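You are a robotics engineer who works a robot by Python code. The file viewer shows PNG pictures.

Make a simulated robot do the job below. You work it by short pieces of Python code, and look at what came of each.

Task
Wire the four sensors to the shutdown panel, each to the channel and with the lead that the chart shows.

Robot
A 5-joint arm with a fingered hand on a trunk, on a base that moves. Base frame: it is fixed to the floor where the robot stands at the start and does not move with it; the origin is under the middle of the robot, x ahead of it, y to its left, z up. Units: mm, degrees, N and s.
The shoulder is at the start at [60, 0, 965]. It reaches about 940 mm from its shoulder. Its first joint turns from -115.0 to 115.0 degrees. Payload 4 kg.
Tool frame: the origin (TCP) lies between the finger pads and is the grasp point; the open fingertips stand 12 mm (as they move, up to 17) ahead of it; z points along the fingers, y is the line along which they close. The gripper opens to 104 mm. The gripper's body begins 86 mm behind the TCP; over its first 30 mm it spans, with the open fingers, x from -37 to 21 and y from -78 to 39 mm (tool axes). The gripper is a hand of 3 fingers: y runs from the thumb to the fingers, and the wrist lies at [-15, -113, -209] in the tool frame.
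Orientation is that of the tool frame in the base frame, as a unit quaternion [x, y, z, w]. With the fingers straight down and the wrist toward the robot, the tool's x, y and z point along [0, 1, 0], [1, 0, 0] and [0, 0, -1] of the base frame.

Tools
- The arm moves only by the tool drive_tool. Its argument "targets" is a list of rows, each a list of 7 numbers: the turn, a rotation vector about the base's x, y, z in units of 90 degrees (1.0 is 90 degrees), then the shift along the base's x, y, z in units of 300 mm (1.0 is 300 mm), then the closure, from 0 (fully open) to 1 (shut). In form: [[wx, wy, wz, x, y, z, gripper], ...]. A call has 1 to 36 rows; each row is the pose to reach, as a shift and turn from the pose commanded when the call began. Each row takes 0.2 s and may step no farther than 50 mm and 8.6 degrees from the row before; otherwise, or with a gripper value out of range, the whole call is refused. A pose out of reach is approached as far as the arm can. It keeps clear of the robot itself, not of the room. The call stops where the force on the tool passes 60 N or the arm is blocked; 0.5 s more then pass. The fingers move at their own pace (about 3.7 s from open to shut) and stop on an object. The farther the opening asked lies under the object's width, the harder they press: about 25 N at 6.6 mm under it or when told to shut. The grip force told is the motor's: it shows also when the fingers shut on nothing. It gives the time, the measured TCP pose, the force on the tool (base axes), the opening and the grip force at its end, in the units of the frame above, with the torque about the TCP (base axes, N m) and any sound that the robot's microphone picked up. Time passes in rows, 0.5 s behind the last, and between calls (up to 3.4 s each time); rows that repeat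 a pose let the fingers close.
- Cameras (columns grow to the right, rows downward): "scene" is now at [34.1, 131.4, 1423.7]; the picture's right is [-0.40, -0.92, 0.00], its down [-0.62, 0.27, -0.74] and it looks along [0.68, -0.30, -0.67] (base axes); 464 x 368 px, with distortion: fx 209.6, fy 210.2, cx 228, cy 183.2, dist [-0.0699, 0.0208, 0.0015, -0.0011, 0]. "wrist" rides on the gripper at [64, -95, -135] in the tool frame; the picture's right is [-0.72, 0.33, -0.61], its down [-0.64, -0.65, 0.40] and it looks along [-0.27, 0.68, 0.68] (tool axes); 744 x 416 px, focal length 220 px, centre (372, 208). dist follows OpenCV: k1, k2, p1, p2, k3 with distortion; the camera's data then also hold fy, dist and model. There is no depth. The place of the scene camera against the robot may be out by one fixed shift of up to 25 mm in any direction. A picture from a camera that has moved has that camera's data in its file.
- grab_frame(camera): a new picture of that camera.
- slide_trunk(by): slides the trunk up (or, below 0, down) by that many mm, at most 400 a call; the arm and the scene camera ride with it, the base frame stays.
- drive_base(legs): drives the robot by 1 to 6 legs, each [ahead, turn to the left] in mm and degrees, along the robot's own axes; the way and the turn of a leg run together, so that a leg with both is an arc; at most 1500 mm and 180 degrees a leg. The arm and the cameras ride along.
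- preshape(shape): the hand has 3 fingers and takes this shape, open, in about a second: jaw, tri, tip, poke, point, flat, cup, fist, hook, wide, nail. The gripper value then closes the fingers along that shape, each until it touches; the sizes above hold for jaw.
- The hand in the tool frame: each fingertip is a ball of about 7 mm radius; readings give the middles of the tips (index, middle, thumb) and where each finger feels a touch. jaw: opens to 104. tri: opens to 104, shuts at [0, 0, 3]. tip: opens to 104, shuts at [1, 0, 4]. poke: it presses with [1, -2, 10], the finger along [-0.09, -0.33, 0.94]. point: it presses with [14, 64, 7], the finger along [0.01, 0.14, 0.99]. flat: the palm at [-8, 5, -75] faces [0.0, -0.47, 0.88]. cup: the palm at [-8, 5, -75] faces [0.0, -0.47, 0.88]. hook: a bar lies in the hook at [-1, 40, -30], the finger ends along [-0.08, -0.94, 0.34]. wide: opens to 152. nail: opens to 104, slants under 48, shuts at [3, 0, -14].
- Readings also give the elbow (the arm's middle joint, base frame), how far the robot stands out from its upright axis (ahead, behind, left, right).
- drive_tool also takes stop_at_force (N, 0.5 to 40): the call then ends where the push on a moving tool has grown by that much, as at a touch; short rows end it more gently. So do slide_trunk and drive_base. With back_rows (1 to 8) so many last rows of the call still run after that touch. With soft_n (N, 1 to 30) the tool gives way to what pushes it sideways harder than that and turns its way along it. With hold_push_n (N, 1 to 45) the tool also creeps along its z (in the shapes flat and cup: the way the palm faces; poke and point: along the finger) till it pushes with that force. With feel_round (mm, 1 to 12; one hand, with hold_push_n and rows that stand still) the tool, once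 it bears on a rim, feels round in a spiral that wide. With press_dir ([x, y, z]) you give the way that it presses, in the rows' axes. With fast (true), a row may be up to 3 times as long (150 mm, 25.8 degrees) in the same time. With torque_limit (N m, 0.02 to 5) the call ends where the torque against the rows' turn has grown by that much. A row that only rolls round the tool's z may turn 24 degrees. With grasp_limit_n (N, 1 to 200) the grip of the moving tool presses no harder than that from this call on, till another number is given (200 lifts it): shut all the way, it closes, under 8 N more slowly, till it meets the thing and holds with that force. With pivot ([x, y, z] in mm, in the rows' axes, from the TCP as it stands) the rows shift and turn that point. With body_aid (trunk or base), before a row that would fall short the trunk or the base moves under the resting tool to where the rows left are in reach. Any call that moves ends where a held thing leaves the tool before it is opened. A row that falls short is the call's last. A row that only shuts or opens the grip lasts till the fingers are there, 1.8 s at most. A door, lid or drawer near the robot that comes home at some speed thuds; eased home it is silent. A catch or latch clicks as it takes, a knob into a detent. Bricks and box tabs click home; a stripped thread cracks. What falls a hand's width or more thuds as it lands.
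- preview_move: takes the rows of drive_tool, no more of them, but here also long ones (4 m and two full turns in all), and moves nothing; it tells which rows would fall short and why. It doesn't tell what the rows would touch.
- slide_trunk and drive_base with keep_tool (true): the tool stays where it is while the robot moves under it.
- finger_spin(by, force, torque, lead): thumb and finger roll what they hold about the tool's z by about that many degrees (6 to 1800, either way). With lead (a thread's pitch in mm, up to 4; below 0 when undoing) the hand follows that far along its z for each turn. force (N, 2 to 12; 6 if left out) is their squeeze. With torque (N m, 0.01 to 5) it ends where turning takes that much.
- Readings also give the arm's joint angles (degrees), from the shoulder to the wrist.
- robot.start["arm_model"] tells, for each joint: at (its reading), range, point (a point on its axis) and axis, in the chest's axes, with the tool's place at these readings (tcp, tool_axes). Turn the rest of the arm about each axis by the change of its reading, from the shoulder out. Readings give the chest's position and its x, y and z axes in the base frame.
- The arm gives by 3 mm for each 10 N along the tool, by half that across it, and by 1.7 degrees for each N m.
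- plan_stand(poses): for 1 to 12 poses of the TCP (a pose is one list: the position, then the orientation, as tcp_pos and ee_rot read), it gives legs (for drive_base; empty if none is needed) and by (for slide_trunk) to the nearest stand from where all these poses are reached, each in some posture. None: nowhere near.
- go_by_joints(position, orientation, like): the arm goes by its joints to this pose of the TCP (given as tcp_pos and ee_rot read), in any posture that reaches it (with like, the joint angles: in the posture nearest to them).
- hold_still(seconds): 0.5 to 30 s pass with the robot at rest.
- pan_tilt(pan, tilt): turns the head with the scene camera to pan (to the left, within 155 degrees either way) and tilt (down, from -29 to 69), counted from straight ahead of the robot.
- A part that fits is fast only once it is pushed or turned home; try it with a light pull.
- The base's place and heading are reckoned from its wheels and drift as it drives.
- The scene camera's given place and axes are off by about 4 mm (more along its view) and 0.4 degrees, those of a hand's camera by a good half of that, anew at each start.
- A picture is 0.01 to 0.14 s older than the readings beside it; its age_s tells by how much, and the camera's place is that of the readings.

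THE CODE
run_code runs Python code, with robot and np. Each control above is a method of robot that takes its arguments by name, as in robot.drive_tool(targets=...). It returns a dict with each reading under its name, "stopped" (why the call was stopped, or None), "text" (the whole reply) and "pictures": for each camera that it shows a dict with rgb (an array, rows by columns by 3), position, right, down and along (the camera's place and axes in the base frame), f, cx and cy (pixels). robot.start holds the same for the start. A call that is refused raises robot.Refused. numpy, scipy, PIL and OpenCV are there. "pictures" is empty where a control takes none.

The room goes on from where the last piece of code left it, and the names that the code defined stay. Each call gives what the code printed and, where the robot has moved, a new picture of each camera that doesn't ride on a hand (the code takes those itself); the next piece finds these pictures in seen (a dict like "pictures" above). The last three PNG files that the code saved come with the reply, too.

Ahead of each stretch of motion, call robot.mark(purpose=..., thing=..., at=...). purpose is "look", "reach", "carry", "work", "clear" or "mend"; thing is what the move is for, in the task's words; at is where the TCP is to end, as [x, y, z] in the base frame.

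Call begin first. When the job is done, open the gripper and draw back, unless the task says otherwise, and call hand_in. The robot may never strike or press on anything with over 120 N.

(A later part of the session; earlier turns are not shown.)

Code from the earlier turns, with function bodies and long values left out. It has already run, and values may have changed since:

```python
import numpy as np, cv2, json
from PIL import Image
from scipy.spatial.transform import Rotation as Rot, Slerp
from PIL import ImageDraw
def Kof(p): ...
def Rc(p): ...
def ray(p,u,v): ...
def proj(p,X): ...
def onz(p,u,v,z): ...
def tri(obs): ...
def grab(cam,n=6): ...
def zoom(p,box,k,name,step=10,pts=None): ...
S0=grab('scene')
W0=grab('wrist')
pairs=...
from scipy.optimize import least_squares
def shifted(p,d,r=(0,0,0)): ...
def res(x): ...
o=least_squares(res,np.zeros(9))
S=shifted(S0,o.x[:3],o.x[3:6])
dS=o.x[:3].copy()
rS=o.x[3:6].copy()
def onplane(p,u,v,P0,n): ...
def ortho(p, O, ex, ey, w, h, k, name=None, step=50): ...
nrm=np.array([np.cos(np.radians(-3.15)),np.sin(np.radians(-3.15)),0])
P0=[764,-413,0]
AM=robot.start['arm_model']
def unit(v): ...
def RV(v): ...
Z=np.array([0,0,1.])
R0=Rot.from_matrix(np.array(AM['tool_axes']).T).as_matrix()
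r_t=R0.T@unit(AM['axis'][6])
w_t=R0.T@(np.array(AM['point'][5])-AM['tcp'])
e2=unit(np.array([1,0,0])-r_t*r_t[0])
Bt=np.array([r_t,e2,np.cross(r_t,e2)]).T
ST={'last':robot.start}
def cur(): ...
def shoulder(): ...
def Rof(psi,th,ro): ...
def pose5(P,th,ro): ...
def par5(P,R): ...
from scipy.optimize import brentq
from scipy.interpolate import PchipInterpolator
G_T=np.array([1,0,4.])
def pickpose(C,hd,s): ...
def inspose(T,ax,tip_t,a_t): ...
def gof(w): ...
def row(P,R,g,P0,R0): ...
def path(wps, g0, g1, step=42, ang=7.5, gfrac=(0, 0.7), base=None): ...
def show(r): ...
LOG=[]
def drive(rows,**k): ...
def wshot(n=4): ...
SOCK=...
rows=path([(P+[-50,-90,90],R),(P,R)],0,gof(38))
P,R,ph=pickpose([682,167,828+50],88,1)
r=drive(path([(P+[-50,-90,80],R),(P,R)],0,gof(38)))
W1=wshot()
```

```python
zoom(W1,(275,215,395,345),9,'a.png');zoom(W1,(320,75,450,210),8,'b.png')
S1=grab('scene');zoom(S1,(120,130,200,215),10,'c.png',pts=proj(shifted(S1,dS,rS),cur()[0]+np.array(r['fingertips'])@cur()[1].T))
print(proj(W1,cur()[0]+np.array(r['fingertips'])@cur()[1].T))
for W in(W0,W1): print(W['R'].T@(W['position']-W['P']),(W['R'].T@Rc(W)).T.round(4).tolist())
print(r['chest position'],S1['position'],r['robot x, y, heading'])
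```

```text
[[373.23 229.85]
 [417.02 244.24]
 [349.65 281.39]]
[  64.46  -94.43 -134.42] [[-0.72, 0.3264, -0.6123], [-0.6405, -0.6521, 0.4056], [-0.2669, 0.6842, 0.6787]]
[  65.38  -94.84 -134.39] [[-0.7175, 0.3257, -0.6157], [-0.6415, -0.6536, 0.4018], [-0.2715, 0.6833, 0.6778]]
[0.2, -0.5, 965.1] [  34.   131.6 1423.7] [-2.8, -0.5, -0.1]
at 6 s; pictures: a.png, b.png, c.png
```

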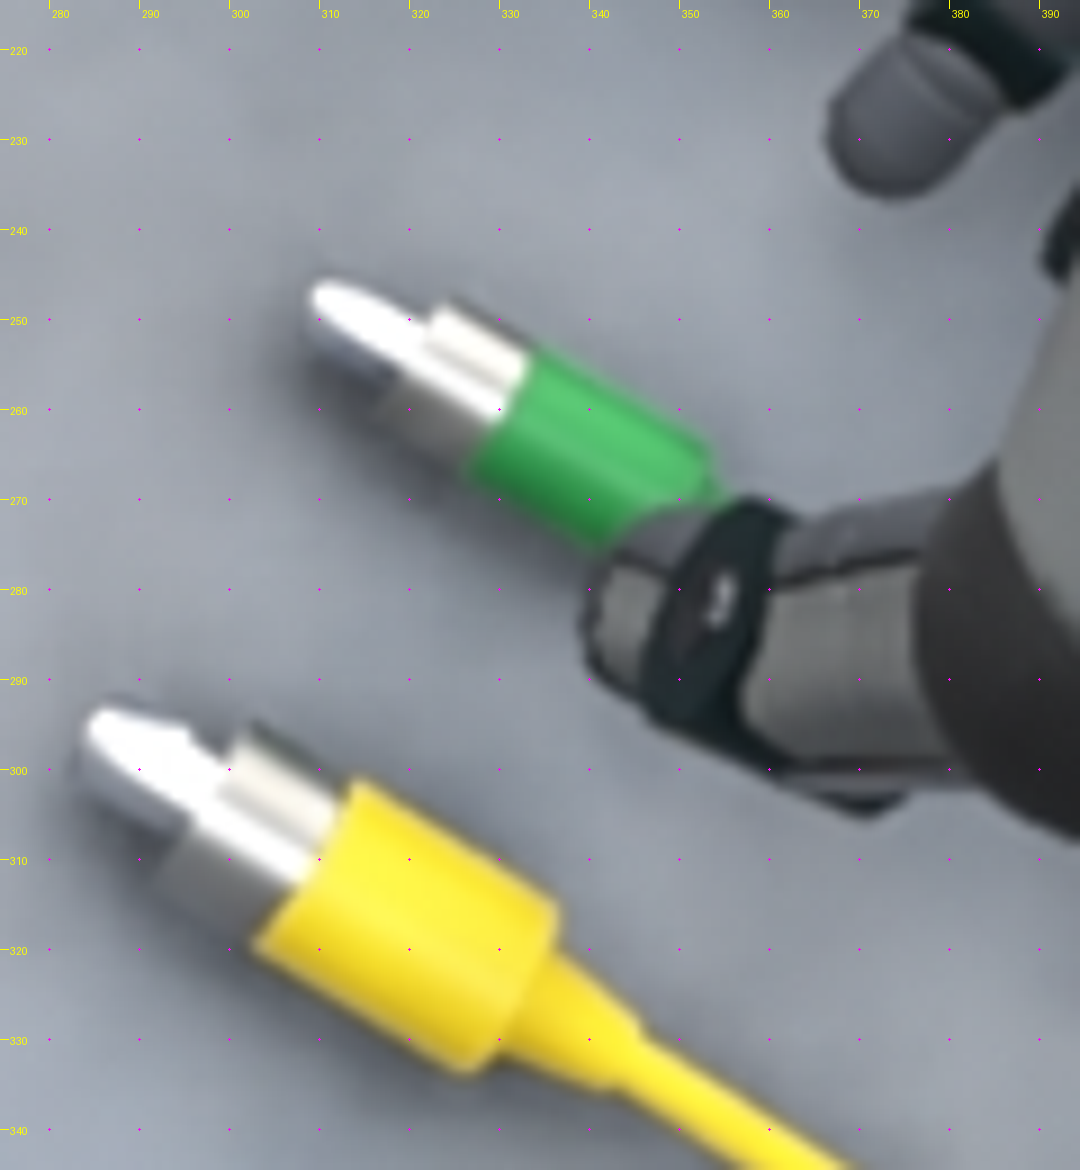

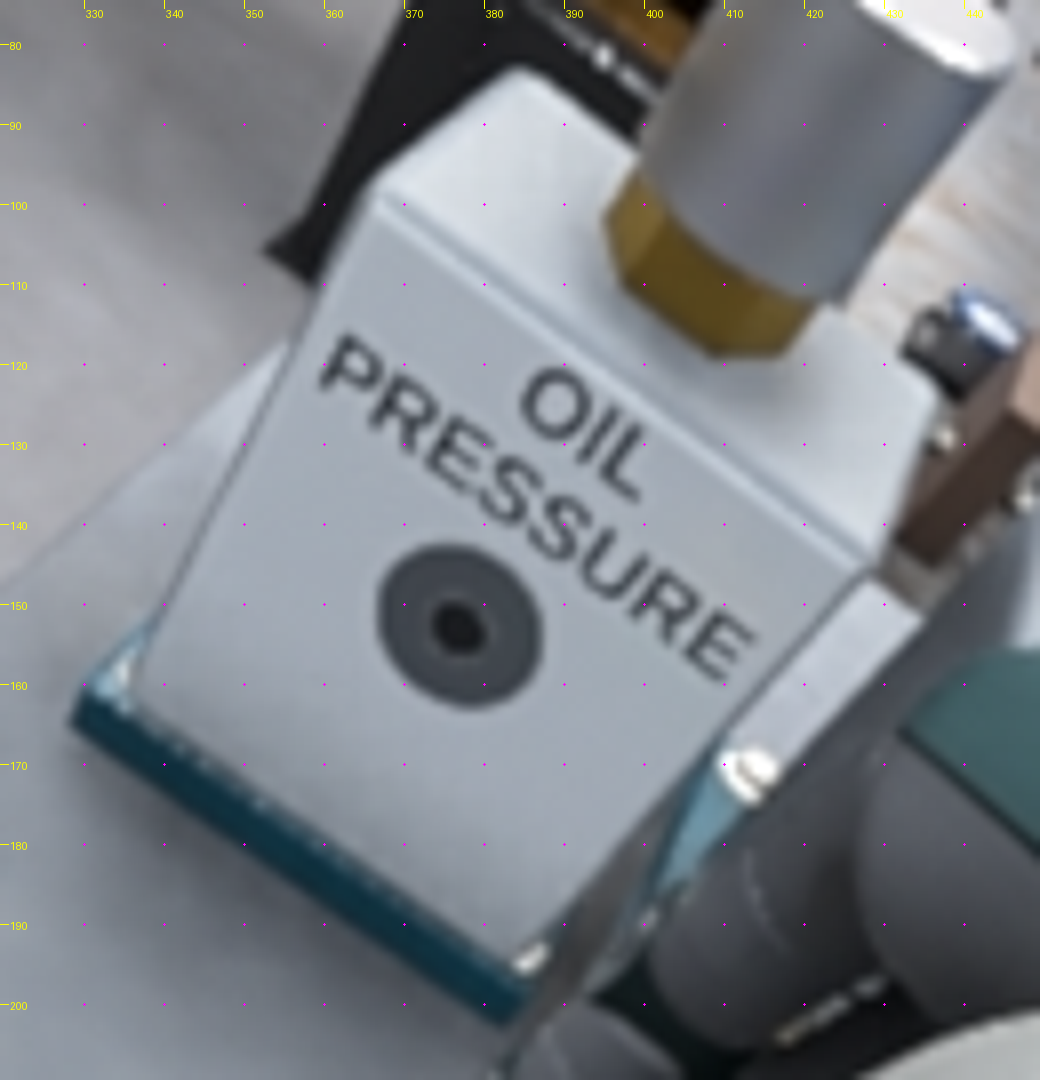

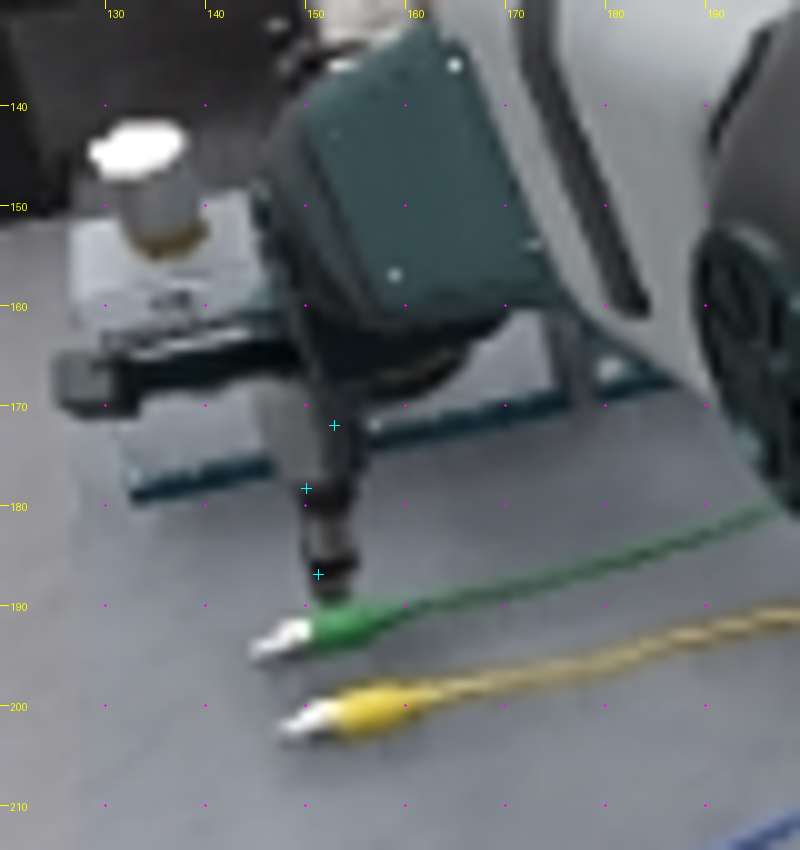

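```python
CT=np.mean([W['R'].T@(W['position']-W['P']) for W in(W0,W1)],0)
CR=Rot.from_matrix([W['R'].T@Rc(W) for W in(W0,W1)]).mean().as_matrix()
def toolof(W):
    R=Rot.from_matrix(Rc(W)).as_matrix()@CR.T; return W['position']-R@CT,R
def wfix(W,m):
    R=toolof(W)[1]; return shifted(W,R@m[:3],R@m[3:6])
OBS={k:[(S0,*a),(W0,*b)] for k,(a,b) in pairs.items()}
OBS.update({'gL':[(S0,153.7,192.2),(W1,339.6,265.4)],'yL':[(S0,156.6,200.3),(W1,319.8,317.5)],'oil':[(S0,139.7,166.5),(W1,376.9,153)],'oilb':[(S0,132.7,180),(W1,328.3,164.8)],'oiltop':[(S0,133.3,144.4),(W1,432,72.5)]})
TIPOBS=[(S1,W1,2,(152.7,187.5)),(W1,W1,0,(373.7,229.3)),(W0,W0,0,(380.3,200.8))]
ONTAB={'red':7.5,'blue':7.5,'yel':7.5,'green':7.5,'gL':7.5,'yL':7.5,'corner':0,'vibbase':0,'oilb':0}
def ba(prior=None):
    names=list(OBS);X0=np.array([tri(OBS[k])[0] for k in names])
    def cam(p,x): return shifted(p,x[:3],x[3:6]) if 'dist' in p else wfix(p,x[6:12])
    def res(x):
        X=x[17:].reshape(-1,3);r=[];C={}
        def c(p):
            if id(p) not in C: C[id(p)]=cam(p,x)
            return C[id(p)]
        n=np.array([np.cos(np.radians(x[15])),np.sin(np.radians(x[15])),0])
        for k,Xk in zip(names,X):
            for p,u,v in OBS[k]: r+=list((proj(c(p),Xk)-[u,v])/((.25 if 'dist' in p else .3) if k in SOCK else (.4 if 'dist' in p else .6)))
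            if k in ONTAB: r.append((Xk[2]-ONTAB[k]-x[12])/1.)
            if k in SOCK: r+=[(Xk[2]-x[13])/.3,(Xk@n-x[14]-(x[16] if k[0]=='c' else 0))/.5]
        for p,W,i,uv in TIPOBS:
            P,R=toolof(W);r+=list((proj(c(p),P+R@W['tips'][i])-uv)/.7)
        r=np.r_[r,x[:3]/14,x[3:6]/.3,x[6:9]/1.5,x[9:12]/.15,x[16]/3]
        return np.r_[r,prior(x)] if prior else r
    o=least_squares(res,np.r_[dS,rS,np.zeros(6),820,880,785,-3.1,0,X0.ravel()],loss='soft_l1')
    sd=np.sqrt(np.diag(np.linalg.inv(o.jac.T@o.jac)))
    print('scene',o.x[:6],'wrist',o.x[6:12],'table,sockz,face,ang,dpanel',o.x[12:17],'sd',sd[6:17],'max res',np.abs(o.fun).max())
    return o.x[:17],dict(zip(names,o.x[17:].reshape(-1,3)))
BX,PT=ba()
for k in PT: print(k,PT[k])
```

```text
Traceback (most recent call last):
  File "code9", line 33, in <module>
    BX,PT=ba()
          ~~^^
  File "code9", line 29, in ba
    o=least_squares(res,np.r_[dS,rS,np.zeros(6),820,880,785,-3.1,0,X0.ravel()],loss='soft_l1')
  File "code9", line 26, in res
    P,R=toolof(W);r+=list((proj(c(p),P+R@W['tips'][i])-uv)/.7)
                                         ~^^^^^^^^
KeyError: 'tips'
at 6 s; pictures: none, as the robot has not moved
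```

```python
W0['tips']=np.array(robot.start['fingertips'])
BX,PT=ba()
for k in PT: print(k,PT[k])
```

```text
scene [  2.42   3.37 -15.91   0.03   0.14   0.08] wrist [-0.02 -0.59  0.06  0.03  0.02  0.05] table,sockz,face,ang,dpanel [819.59 880.09 790.11  -3.78  -0.  ] sd [0.75 1.12 1.1  0.14 0.13 0.14 2.65 2.99 3.75 0.24 3.  ] max res 2.348721048115152
corner [ 401.84 -457.77  819.3 ]
red [ 450.29 -349.24  827.01]
blue [ 501.32 -364.16  827.17]
yel [ 598.77 -417.18  827.24]
green [ 683.68 -415.03  827.13]
vib [ 764.54 -412.99  880.09]
vibbase [ 762.89 -456.85  819.74]
vibtop [ 761.41 -451.    925.77]
gL [687.71 169.88 827.02]
yL [638.47 166.39 827.09]
oil [804.79 196.   880.1 ]
oilb [808.16 240.47 819.57]
oiltop [832.36 194.32 970.27]
at 6 s; pictures: none, as the robot has not moved
```

```python
G_T=np.array([0.5,-0.5,3.6])
def lin(P1,R1,g,dists,base=None):
    # straight line; dists = remaining distance at each row; the turn and side shift are done in the first rows
    P0,R0=base or cur();rows=[]
    rv=Rot.from_matrix(R1@R0.T).as_rotvec()
    for i,d in enumerate(dists):
        f=min(1,(i+1)/2);rows.append(row(P1+d,RV(rv*f)@R0,g,P0,R0))
    return rows
P,R,ph=pickpose([688,169.7,822.5],89.5,1)
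r=drive(lin(P,R,gof(38),[Z*h for h in(45,30,18,12,10,8.5,7.2,6,5,4,3,2,1,0)],toolof(W1)),stop_at_force=2.5)
print(cur()[0]+np.array(r['fingertips'])@cur()[1].T)
W2=wshot();print(toolof(W2)[0])
zoom(W2,(275,205,415,345),7,'a.png')
ortho(wfix(W2,BX[6:12]),[0,0,827],[0,-1,0],[-1,0,0],(-220,-130),(-720,-620),8,'b.png',10)
ortho(wfix(W1,BX[6:12]),[0,0,827],[0,-1,0],[-1,0,0],(-220,-130),(-720,-620),8,'c.png',10)
```

```text
{'stopped': "stopped in row 10: the force on the tool changed by as much as was asked; the commanded pose now lies on the row's line, as far along as the tool got", 'time': 9.4, 'tcp_pos': [689.3, 168.6, 831.2], 'ee_rot': [0.708, 0.7, 0.064, -0.064], 'ft_force': [-0.2, 0.0, 0.7], 'wrist_torque': [-0.01, -0.04, 0.03], 'grip_width': 37.7, 'grip_force': 0.1, 'fingertips': [[-0.4, 25.4, 4.1], [-9.0, -3.7, -46.7], [0.5, -26.9, 3.1]]}
touch: [[-4.7, 26.9, 10.5], -, -] | joint angles: [-12.8, 34.9, 0.0, 92.6, 0.0, 14.4, 17.0] | joints allow a turn about the tool's z of: [0.0, 0.0] | stopped in row 10: the force on the tool changed by as much as was asked; the commanded pose now lies on the row's line, as far along as the tool got
[[714.7  168.66 827.07]
 [685.45 151.37 875.52]
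 [662.41 169.95 828.27]]
[689.84 167.49 832.74]
at 9 s; pictures: scene, a.png, b.png, c.png
```

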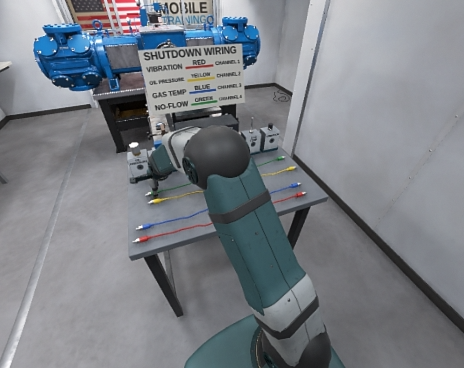

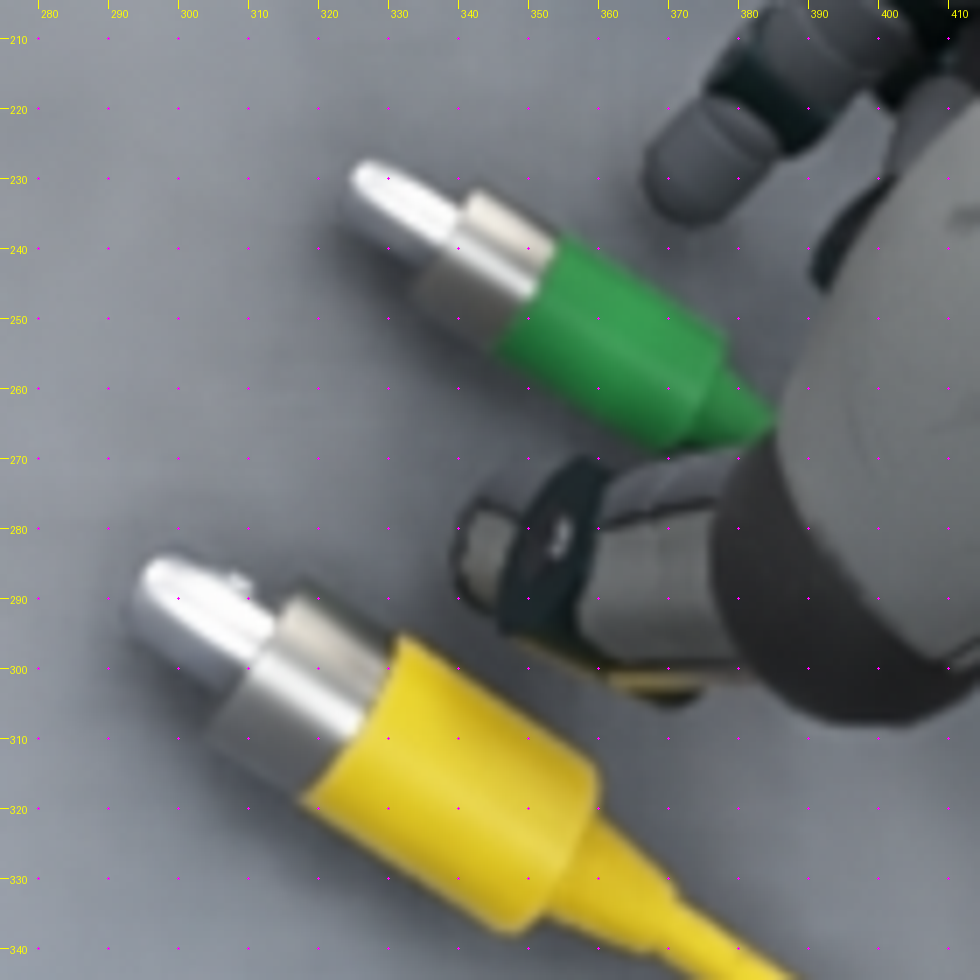

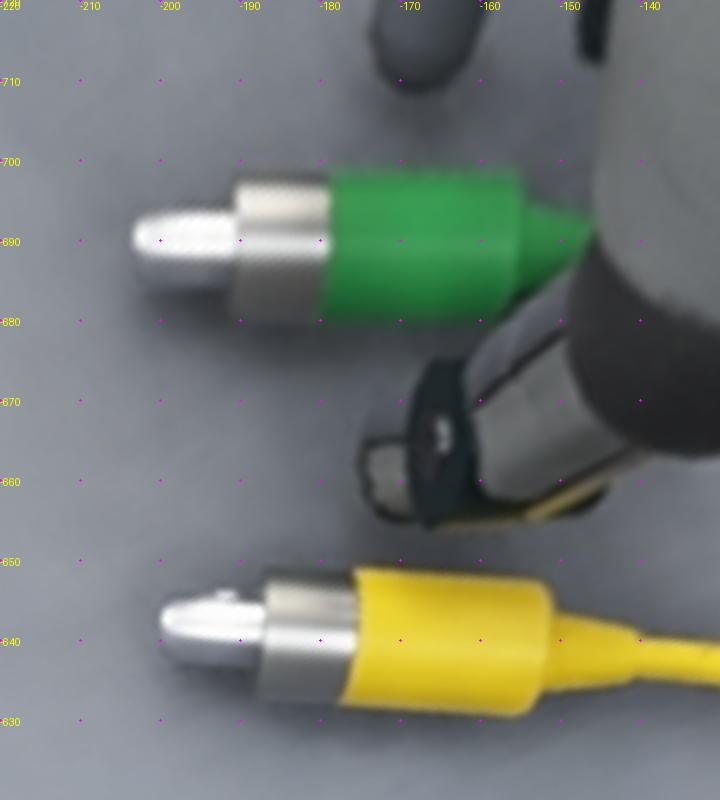

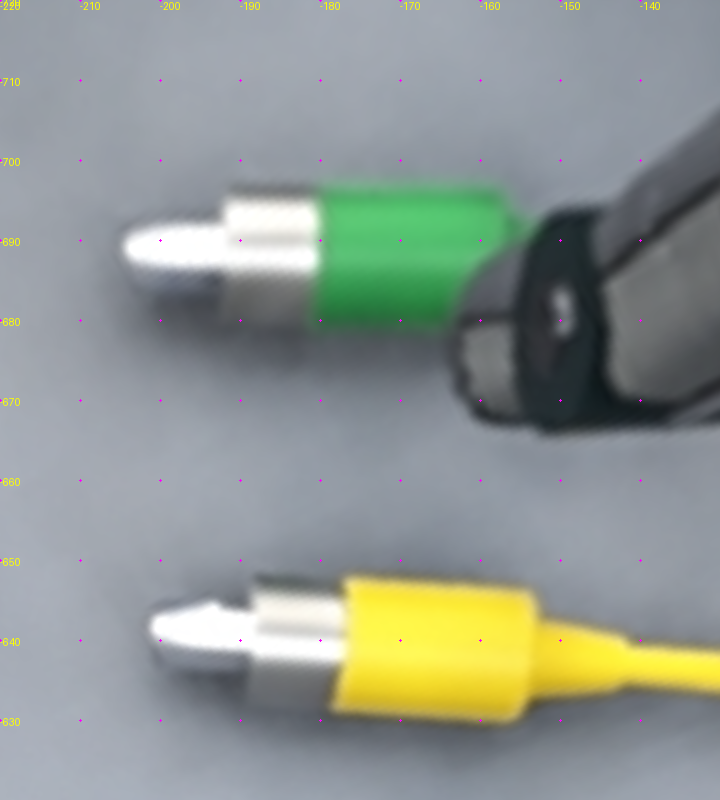

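```python
W2=wshot(16)
Image.fromarray(W2['rgb']).resize((1488,832),Image.BICUBIC).save('a.png')
def crop(p,box,k,gam=1.0):
    im=Image.fromarray((255*(p['rgb']/255.)**gam).astype(np.uint8)).crop(box); return np.array(im.resize((im.width*k,im.height*k),Image.LANCZOS))
u,v=proj(W2,PT['oil']).round().astype(int)
Image.fromarray(np.vstack([np.hstack([crop(W2,(285,272,325,312),14),crop(W2,(315,217,355,257),14)]),np.hstack([crop(W2,(u-20,v-20,u+20,v+20),14,.6),crop(W1,(357,133,397,173),14,.6)])])).save('b.png')
Image.fromarray(np.hstack([crop(W0,(100,110,160,180),10),crop(W0,(105,200,165,270),10)])).save('c.png')
print([robot.grab_frame(camera='wrist')['pictures']['wrist']['position'] for i in range(3)])
```

```text
[array([595.9, 208.2, 976.8]), array([595.9, 208.2, 976.8]), array([595.9, 208.2, 976.8])]
at 9 s; pictures: a.png, b.png, c.png
```

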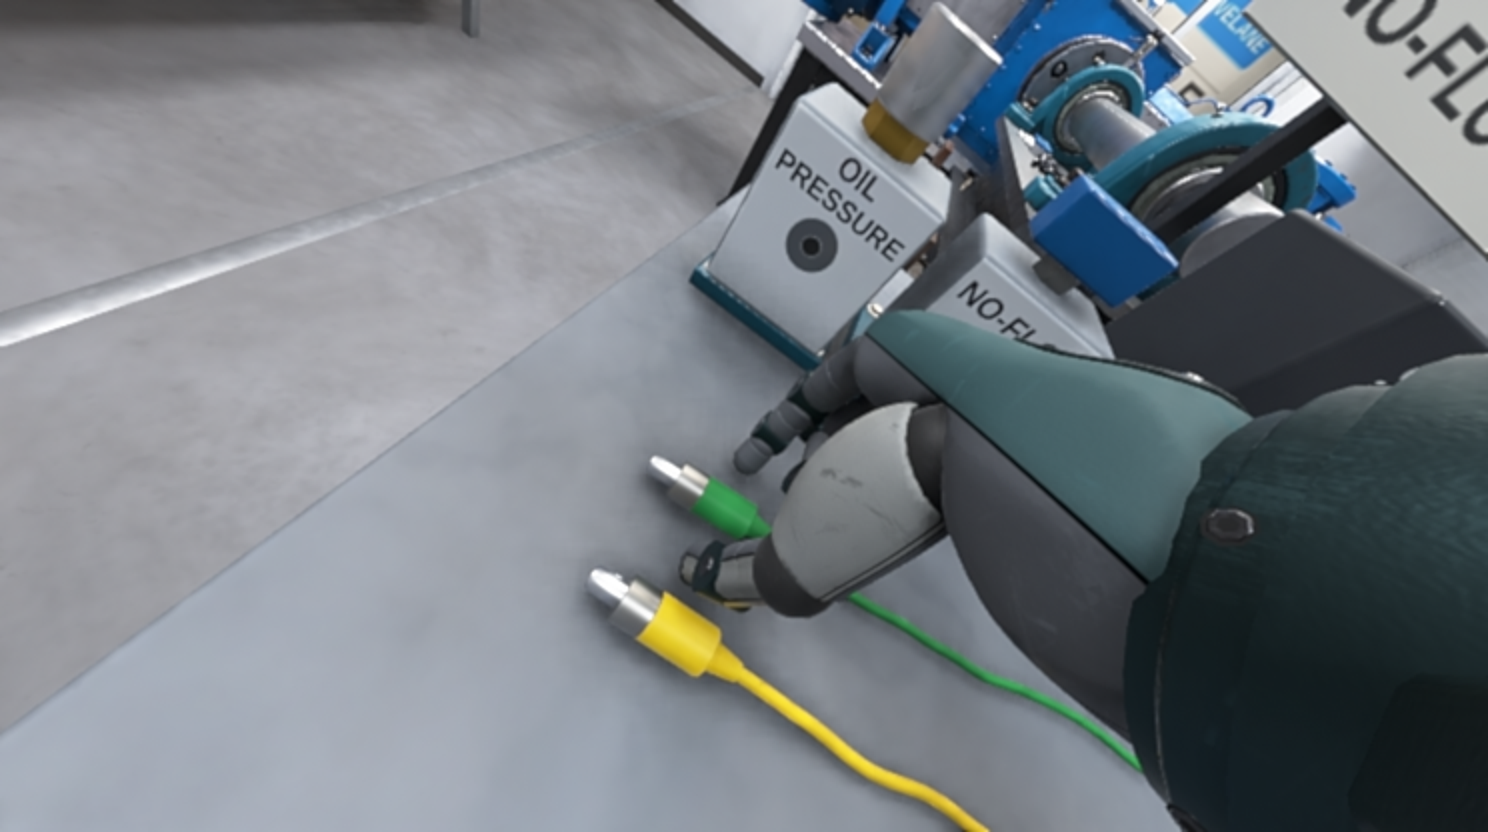

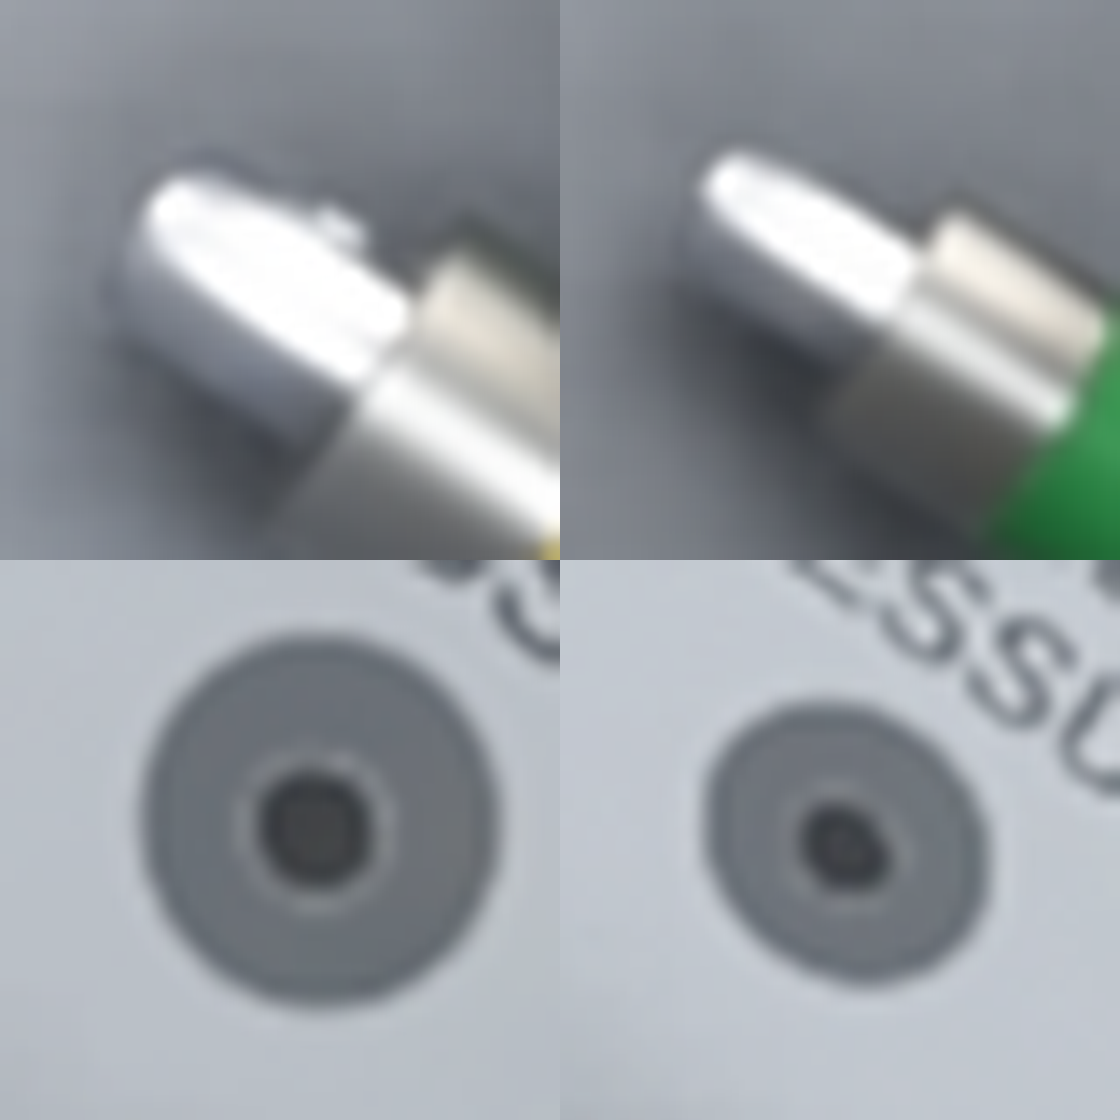

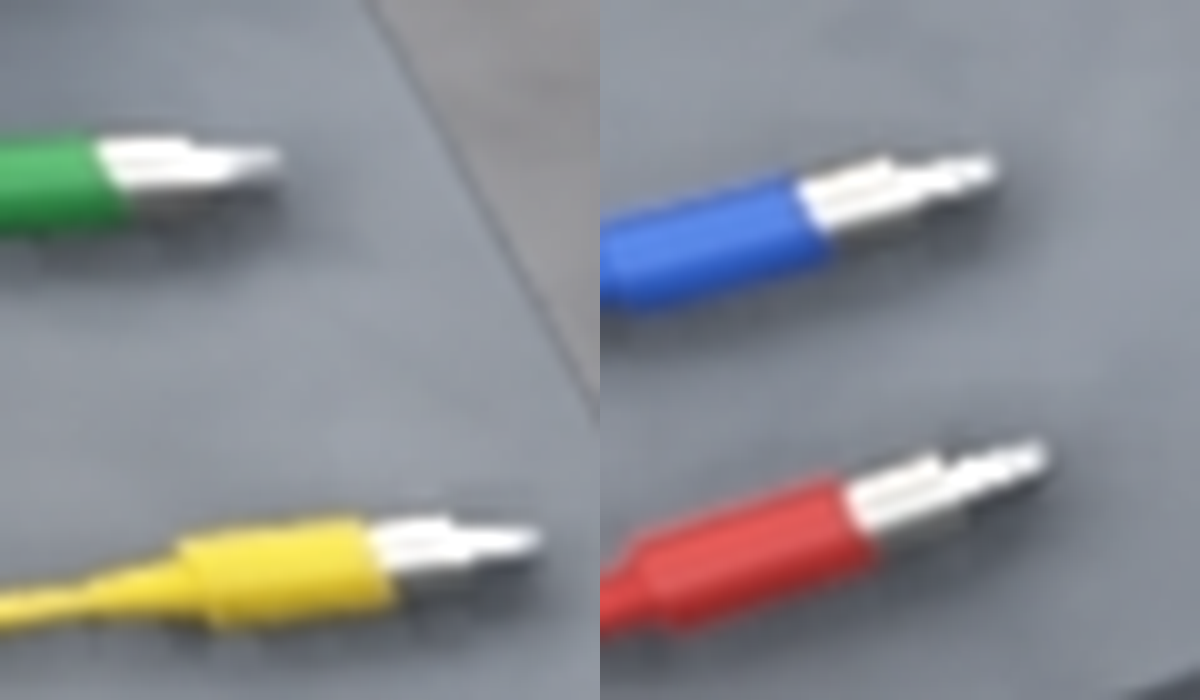

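```python
r=drive([[0,0,0,0,0,0,1.0]])
W3=wshot();print(toolof(W3)[0])
zoom(W3,(310,205,410,300),10,'a.png')
ortho(wfix(W3,BX[6:12]),[0,0,827.5],[0,-1,0],[-1,0,0],(-220,-130),(-720,-620),8,'b.png',10)
```

```text
{'stopped': None, 'time': 11.3, 'tcp_pos': [689.3, 168.7, 831.1], 'ee_rot': [0.708, 0.7, 0.064, -0.064], 'ft_force': [0.4, 0.3, 0.0], 'wrist_torque': [-0.01, 0.02, -0.02], 'grip_width': 6.5, 'grip_force': 24.8, 'fingertips': [[1.4, 9.6, 4.7], [-9.2, -3.0, -52.5], [-1.9, -14.1, 2.5]]}
mean force: [0.29, 0.04, 1.24] | touch: [[0.0, 4.1, 3.7], -, [-0.8, -9.4, 3.1]] | joint angles: [-12.8, 34.9, 0.0, 92.6, 0.0, 14.4, 17.0] | joints allow a turn about the tool's z of: [0.0, 0.0]
[689.87 167.6  832.69]
at 11 s; pictures: scene, a.png, b.png
```

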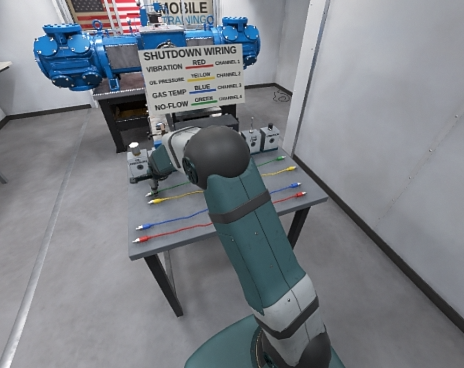

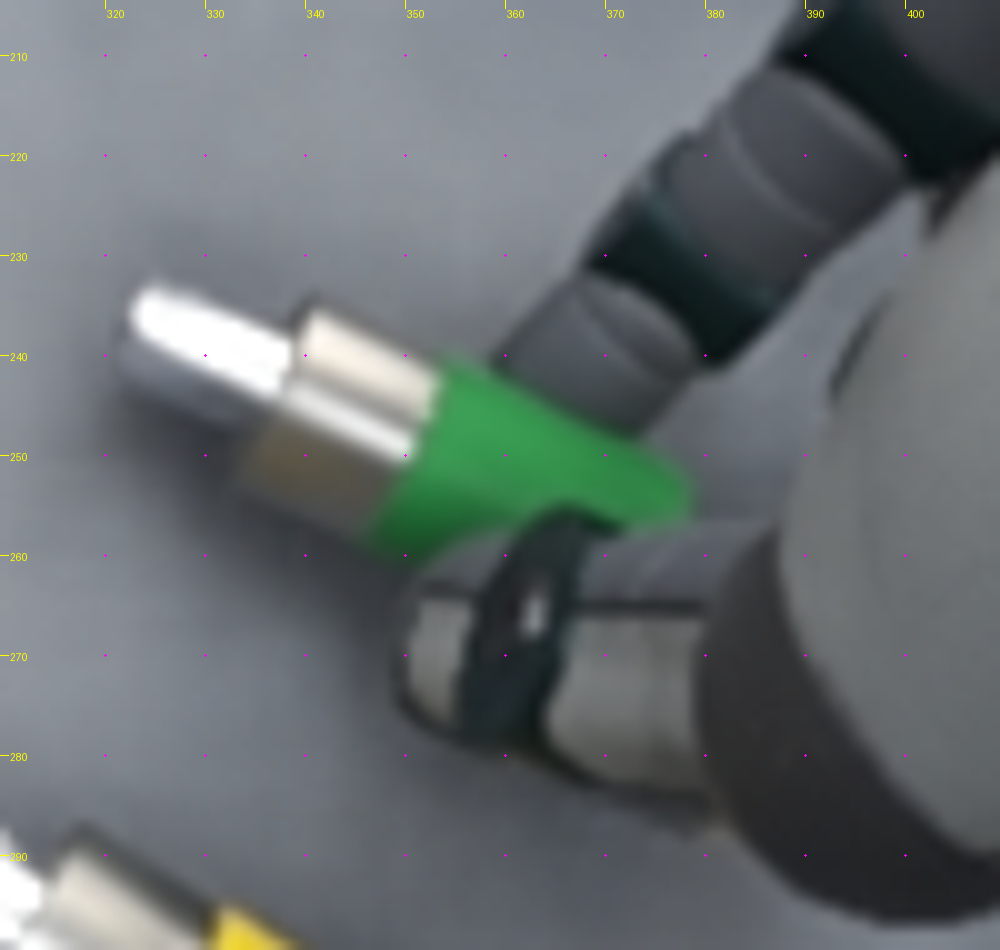

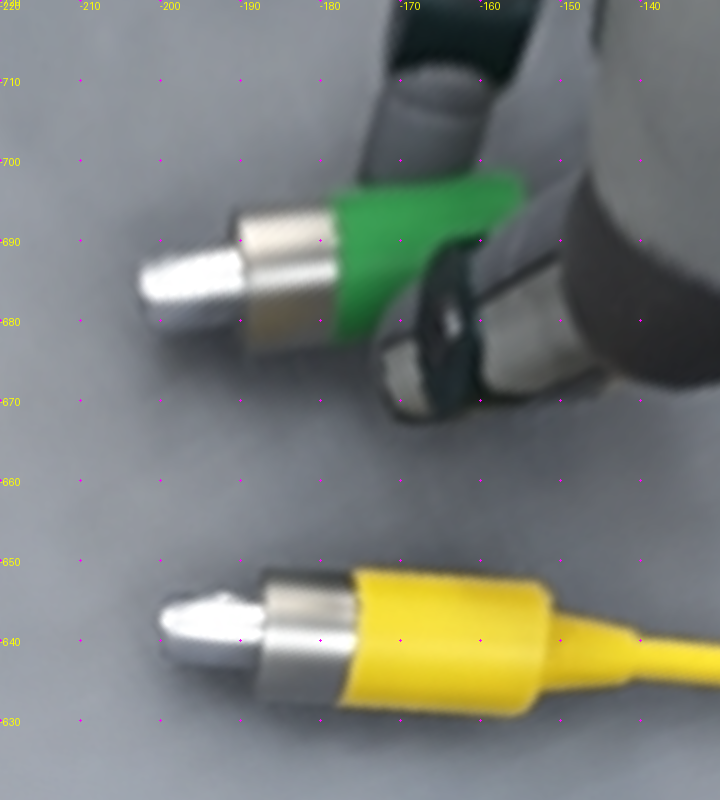

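```python
def ringfit(p,X,rad=17,dark=True,name=None):
    # centre of the socket's ring on the face plane through X
    lat=np.cross(Z,nrm);k=8
    im=ortho(p,X,-lat,-Z,(-rad,rad),(-rad,rad),k).astype(float).mean(2)
    im=cv2.GaussianBlur(im,(0,0),3);gx=cv2.Sobel(im,cv2.CV_64F,1,0);gy=cv2.Sobel(im,cv2.CV_64F,0,1)
    from scipy.ndimage import map_coordinates
    from scipy.optimize import minimize
    t=np.linspace(0,2*np.pi,90,endpoint=False)
    def sc(x):
        u=(x[0]+rad+x[2]*np.cos(t))*k;v=(x[1]+rad+x[2]*np.sin(t))*k
        g=map_coordinates(gx,[v,u],order=1)*np.cos(t)+map_coordinates(gy,[v,u],order=1)*np.sin(t)
        g=g*(1 if dark else -1);return -np.mean(np.sign(g)*np.sqrt(np.abs(g)))
    best=min(((sc([a,b,rr]),a,b,rr) for a in np.arange(-6,6.1,.75) for b in np.arange(-6,6.1,.75) for rr in(10.5,11.2,12,12.7)))
    x=minimize(sc,best[1:],method='Nelder-Mead').x
    C=np.array(X)-lat*x[0]-Z*x[1];return C,x[2],proj(p,C)
for W in(W1,W2):
    c=ringfit(W,PT['oil'],20);print(c)
OBS['oil']=[(S0,139.7,166.5)]+[(W,*ringfit(W,PT['oil'],20)[2]) for W in(W1,W2)]
OBS['gL'].append((W2,361.4,253.6));OBS['yL'].append((W2,339.2,316.2));OBS['oilb'].append((W2,344.7,139.3))
OBS['chart']=[(S0,149.8,114.6),(W1,555.5,50.5),(W2,621.5,7)]
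for k,uv in dict(nf=(163.8,161.3),c1=(191.4,156),c2=(204.4,153.2),c3=(217,150.8),c4=(229.2,148.3),gas=(252.5,143.8)).items(): OBS[k]=[(S0,*uv)]
_tri=tri
def tri(obs):
    if len(obs)==1: return onplane(obs[0][0],*obs[0][1:],[764,-413,0],nrm),None
    return _tri(obs)
pri=lambda x:[(x[12]-820.5)/.8]
BX,PT=ba(pri)
for k in PT: print(k,PT[k])
def toolcam(W):
    q=dict(W);q['position']=CT+BX[6:9];M=RV(np.radians(BX[9:12]))@CR;q['right'],q['down'],q['along']=M.T;return q
def plugdraw(p,tip,a,box,k,name,extra=None):
    zoom(p,box,k,name,pts=extra);im=Image.open(name);d=ImageDraw.Draw(im)
    e=unit(np.cross(a,tip-p['position']));f=np.cross(a,e)
    px=lambda X:[tuple(v) for v in (np.atleast_2d(proj(p,X))-np.round(box[:2])+.5)*k]
    prof=[(0,2.8),(4,4),(12.3,4),(12.3,7),(23.6,7),(23.6,7.5),(47,7.5)]
    for sg in(1,-1): d.line(px([tip-a*s+sg*e*r_ for s,r_ in prof]),fill='red')
    t=np.linspace(0,2*np.pi,30)
    for s,r_ in[(0,2.8),(12.3,7),(23.6,7.5),(47,7.5)]: d.line(px(tip-a*s+r_*(np.outer(np.cos(t),e)+np.outer(np.sin(t),f))),fill='red')
    im.save(name)
Pc,Rc_=toolof(W3)
tip_t=Rc_.T@(np.array([683.5,202.5,827.5])-Pc);a_t=Rc_.T@unit([683.5-688.3,202.5-167.3,0]);print(tip_t,a_t,tip_t-35.3*a_t,r['touch'])
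plugdraw(toolcam(W3),tip_t,a_t,(310,205,410,300),10,'a.png')
nrm=np.array([np.cos(np.radians(BX[15])),np.sin(np.radians(BX[15])),0])
P,R,t=inspose(PT['nf']-nrm*20,nrm,tip_t,a_t);print(P,t,np.degrees(par5(P,R)[:3]),par5(P,R)[4],P+R@CT)
```

```text
(array([804.79, 196.12, 880.66]), np.float64(12.740717683859543), array([376.84, 153.05]))
(array([804.75, 195.33, 882.  ]), np.float64(12.802719483253803), array([405.13, 122.7 ]))
scene [  1.34   2.93 -13.73   0.09   0.18  -0.  ] wrist [-0.05 -0.46  0.71 -0.03 -0.1  -0.01] table,sockz,face,ang,dpanel [820.7  882.75 786.13  -3.91  -0.1 ] sd [0.75 0.99 0.95 0.14 0.15 0.13 0.79 1.54 2.34 0.23 1.32] max res 5.329850935479925
corner [ 400.53 -458.41  820.47]
red [ 448.76 -350.09  828.06]
blue [ 499.61 -364.91  828.26]
yel [ 596.69 -417.62  828.37]
green [ 681.17 -415.39  828.27]
vib [ 759.79 -412.86  882.73]
vibbase [ 760.09 -456.97  820.89]
vibtop [ 757.3  -450.6   927.72]
gL [687.75 169.11 828.22]
yL [639.13 165.78 828.17]
oil [801.24 195.61 882.74]
oilb [807.77 239.69 820.89]
oiltop [837.01 194.22 968.9 ]
chart [ 931.29   90.69 1035.76]
nf [794.65  96.49 882.8 ]
c1 [786.33 -21.92 882.73]
c2 [782.4  -80.41 882.77]
c3 [ 778.37 -138.53  882.74]
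c4 [ 774.42 -196.75  882.75]
gas [ 766.53 -313.22  882.73]
[33.32 -6.75 11.4 ] [ 0.97 -0.15  0.18] [-1.03 -1.58  5.09] [[0.0, 4.1, 3.7], None, [-0.8, -9.4, 3.1]]
[739.03  95.8  885.87] 38.659325939668335 [  5.84  86.83 112.75] 662.6878160581483 [ 790.46   70.91 1053.11]
at 11 s; pictures: a.png
```

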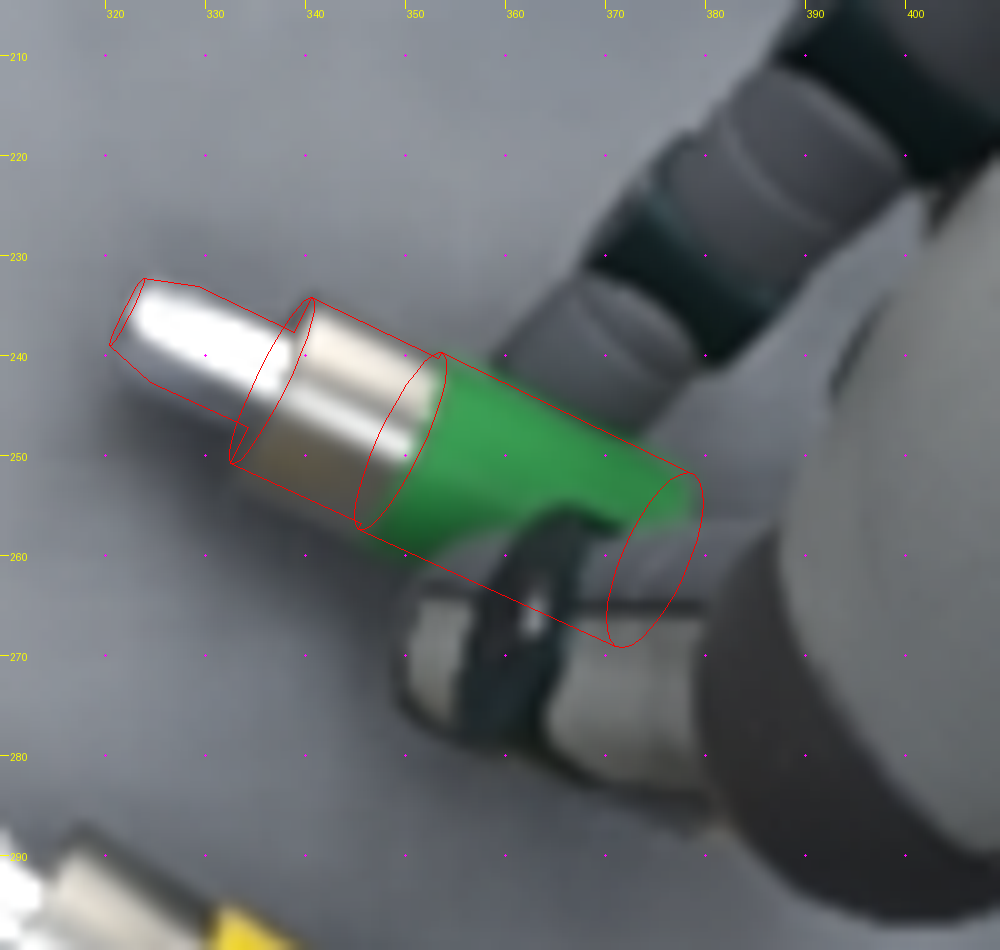

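```python
tip_t=np.array([33.3,-7.4,10.6]);a_t=unit([.975,-.145,.185])
nrm=np.array([np.cos(np.radians(-3.5)),np.sin(np.radians(-3.5)),0])
T=np.array([797.5,96.5,881.5])
P,R,t=inspose(T-nrm*45,nrm,tip_t,a_t)
robot.mark(purpose='carry',thing='green lead to the no-flow sensor',at=(P+nrm*45).round().tolist())
def midpose(A,B,f,P):
    a=np.array(par5(*A)[1:3]);b=np.array(par5(*B)[1:3]);return np.array(P,float),pose5(np.array(P,float),*(a+f*(b-a)))
A=cur()
r=drive(path([midpose(A,(P,R),.05,A[0]+[0,-6,30]),(P,R)],1,1,step=25,ang=7))
print(P,Rot.from_matrix(R).as_quat().tolist())
W4=wshot();print(toolof(W4)[0])
Image.fromarray(W4['rgb']).resize((1488,832),Image.BICUBIC).save('a.png')
Pc,Rc_=toolof(W4)
plugdraw(wfix(W4,BX[6:12]),Pc+Rc_@tip_t,Rc_@a_t,(240,180,400,300),7,'b.png',extra=proj(wfix(W4,BX[6:12]),[T,T-45*nrm]))
```

```text
{'stopped': None, 'time': 15.4, 'tcp_pos': [715.9, 96.4, 883.5], 'ee_rot': [0.936, -0.127, 0.074, -0.321], 'ft_force': [0.5, -0.2, -0.9], 'wrist_torque': [0.0, 0.02, 0.0], 'grip_width': 7.0, 'grip_force': 25.3, 'fingertips': [[1.4, 9.6, 4.7], [-8.8, -2.4, -58.4], [2.0, -13.9, 2.9]]}
touch: [[1.6, 5.2, 3.7], -, [1.9, -9.1, 3.4]] | joint angles: [-6.1, 45.6, 0.0, 60.0, 0.0, 70.8, 112.7] | joints allow a turn about the tool's z of: [0.0, 0.0]
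[716.98  96.98 883.34] [0.9354950987493272, -0.1276878325918656, 0.07397107922938993, -0.3210498669391055]
[715.79  96.84 883.01]
at 15 s; pictures: scene, a.png, b.png
```

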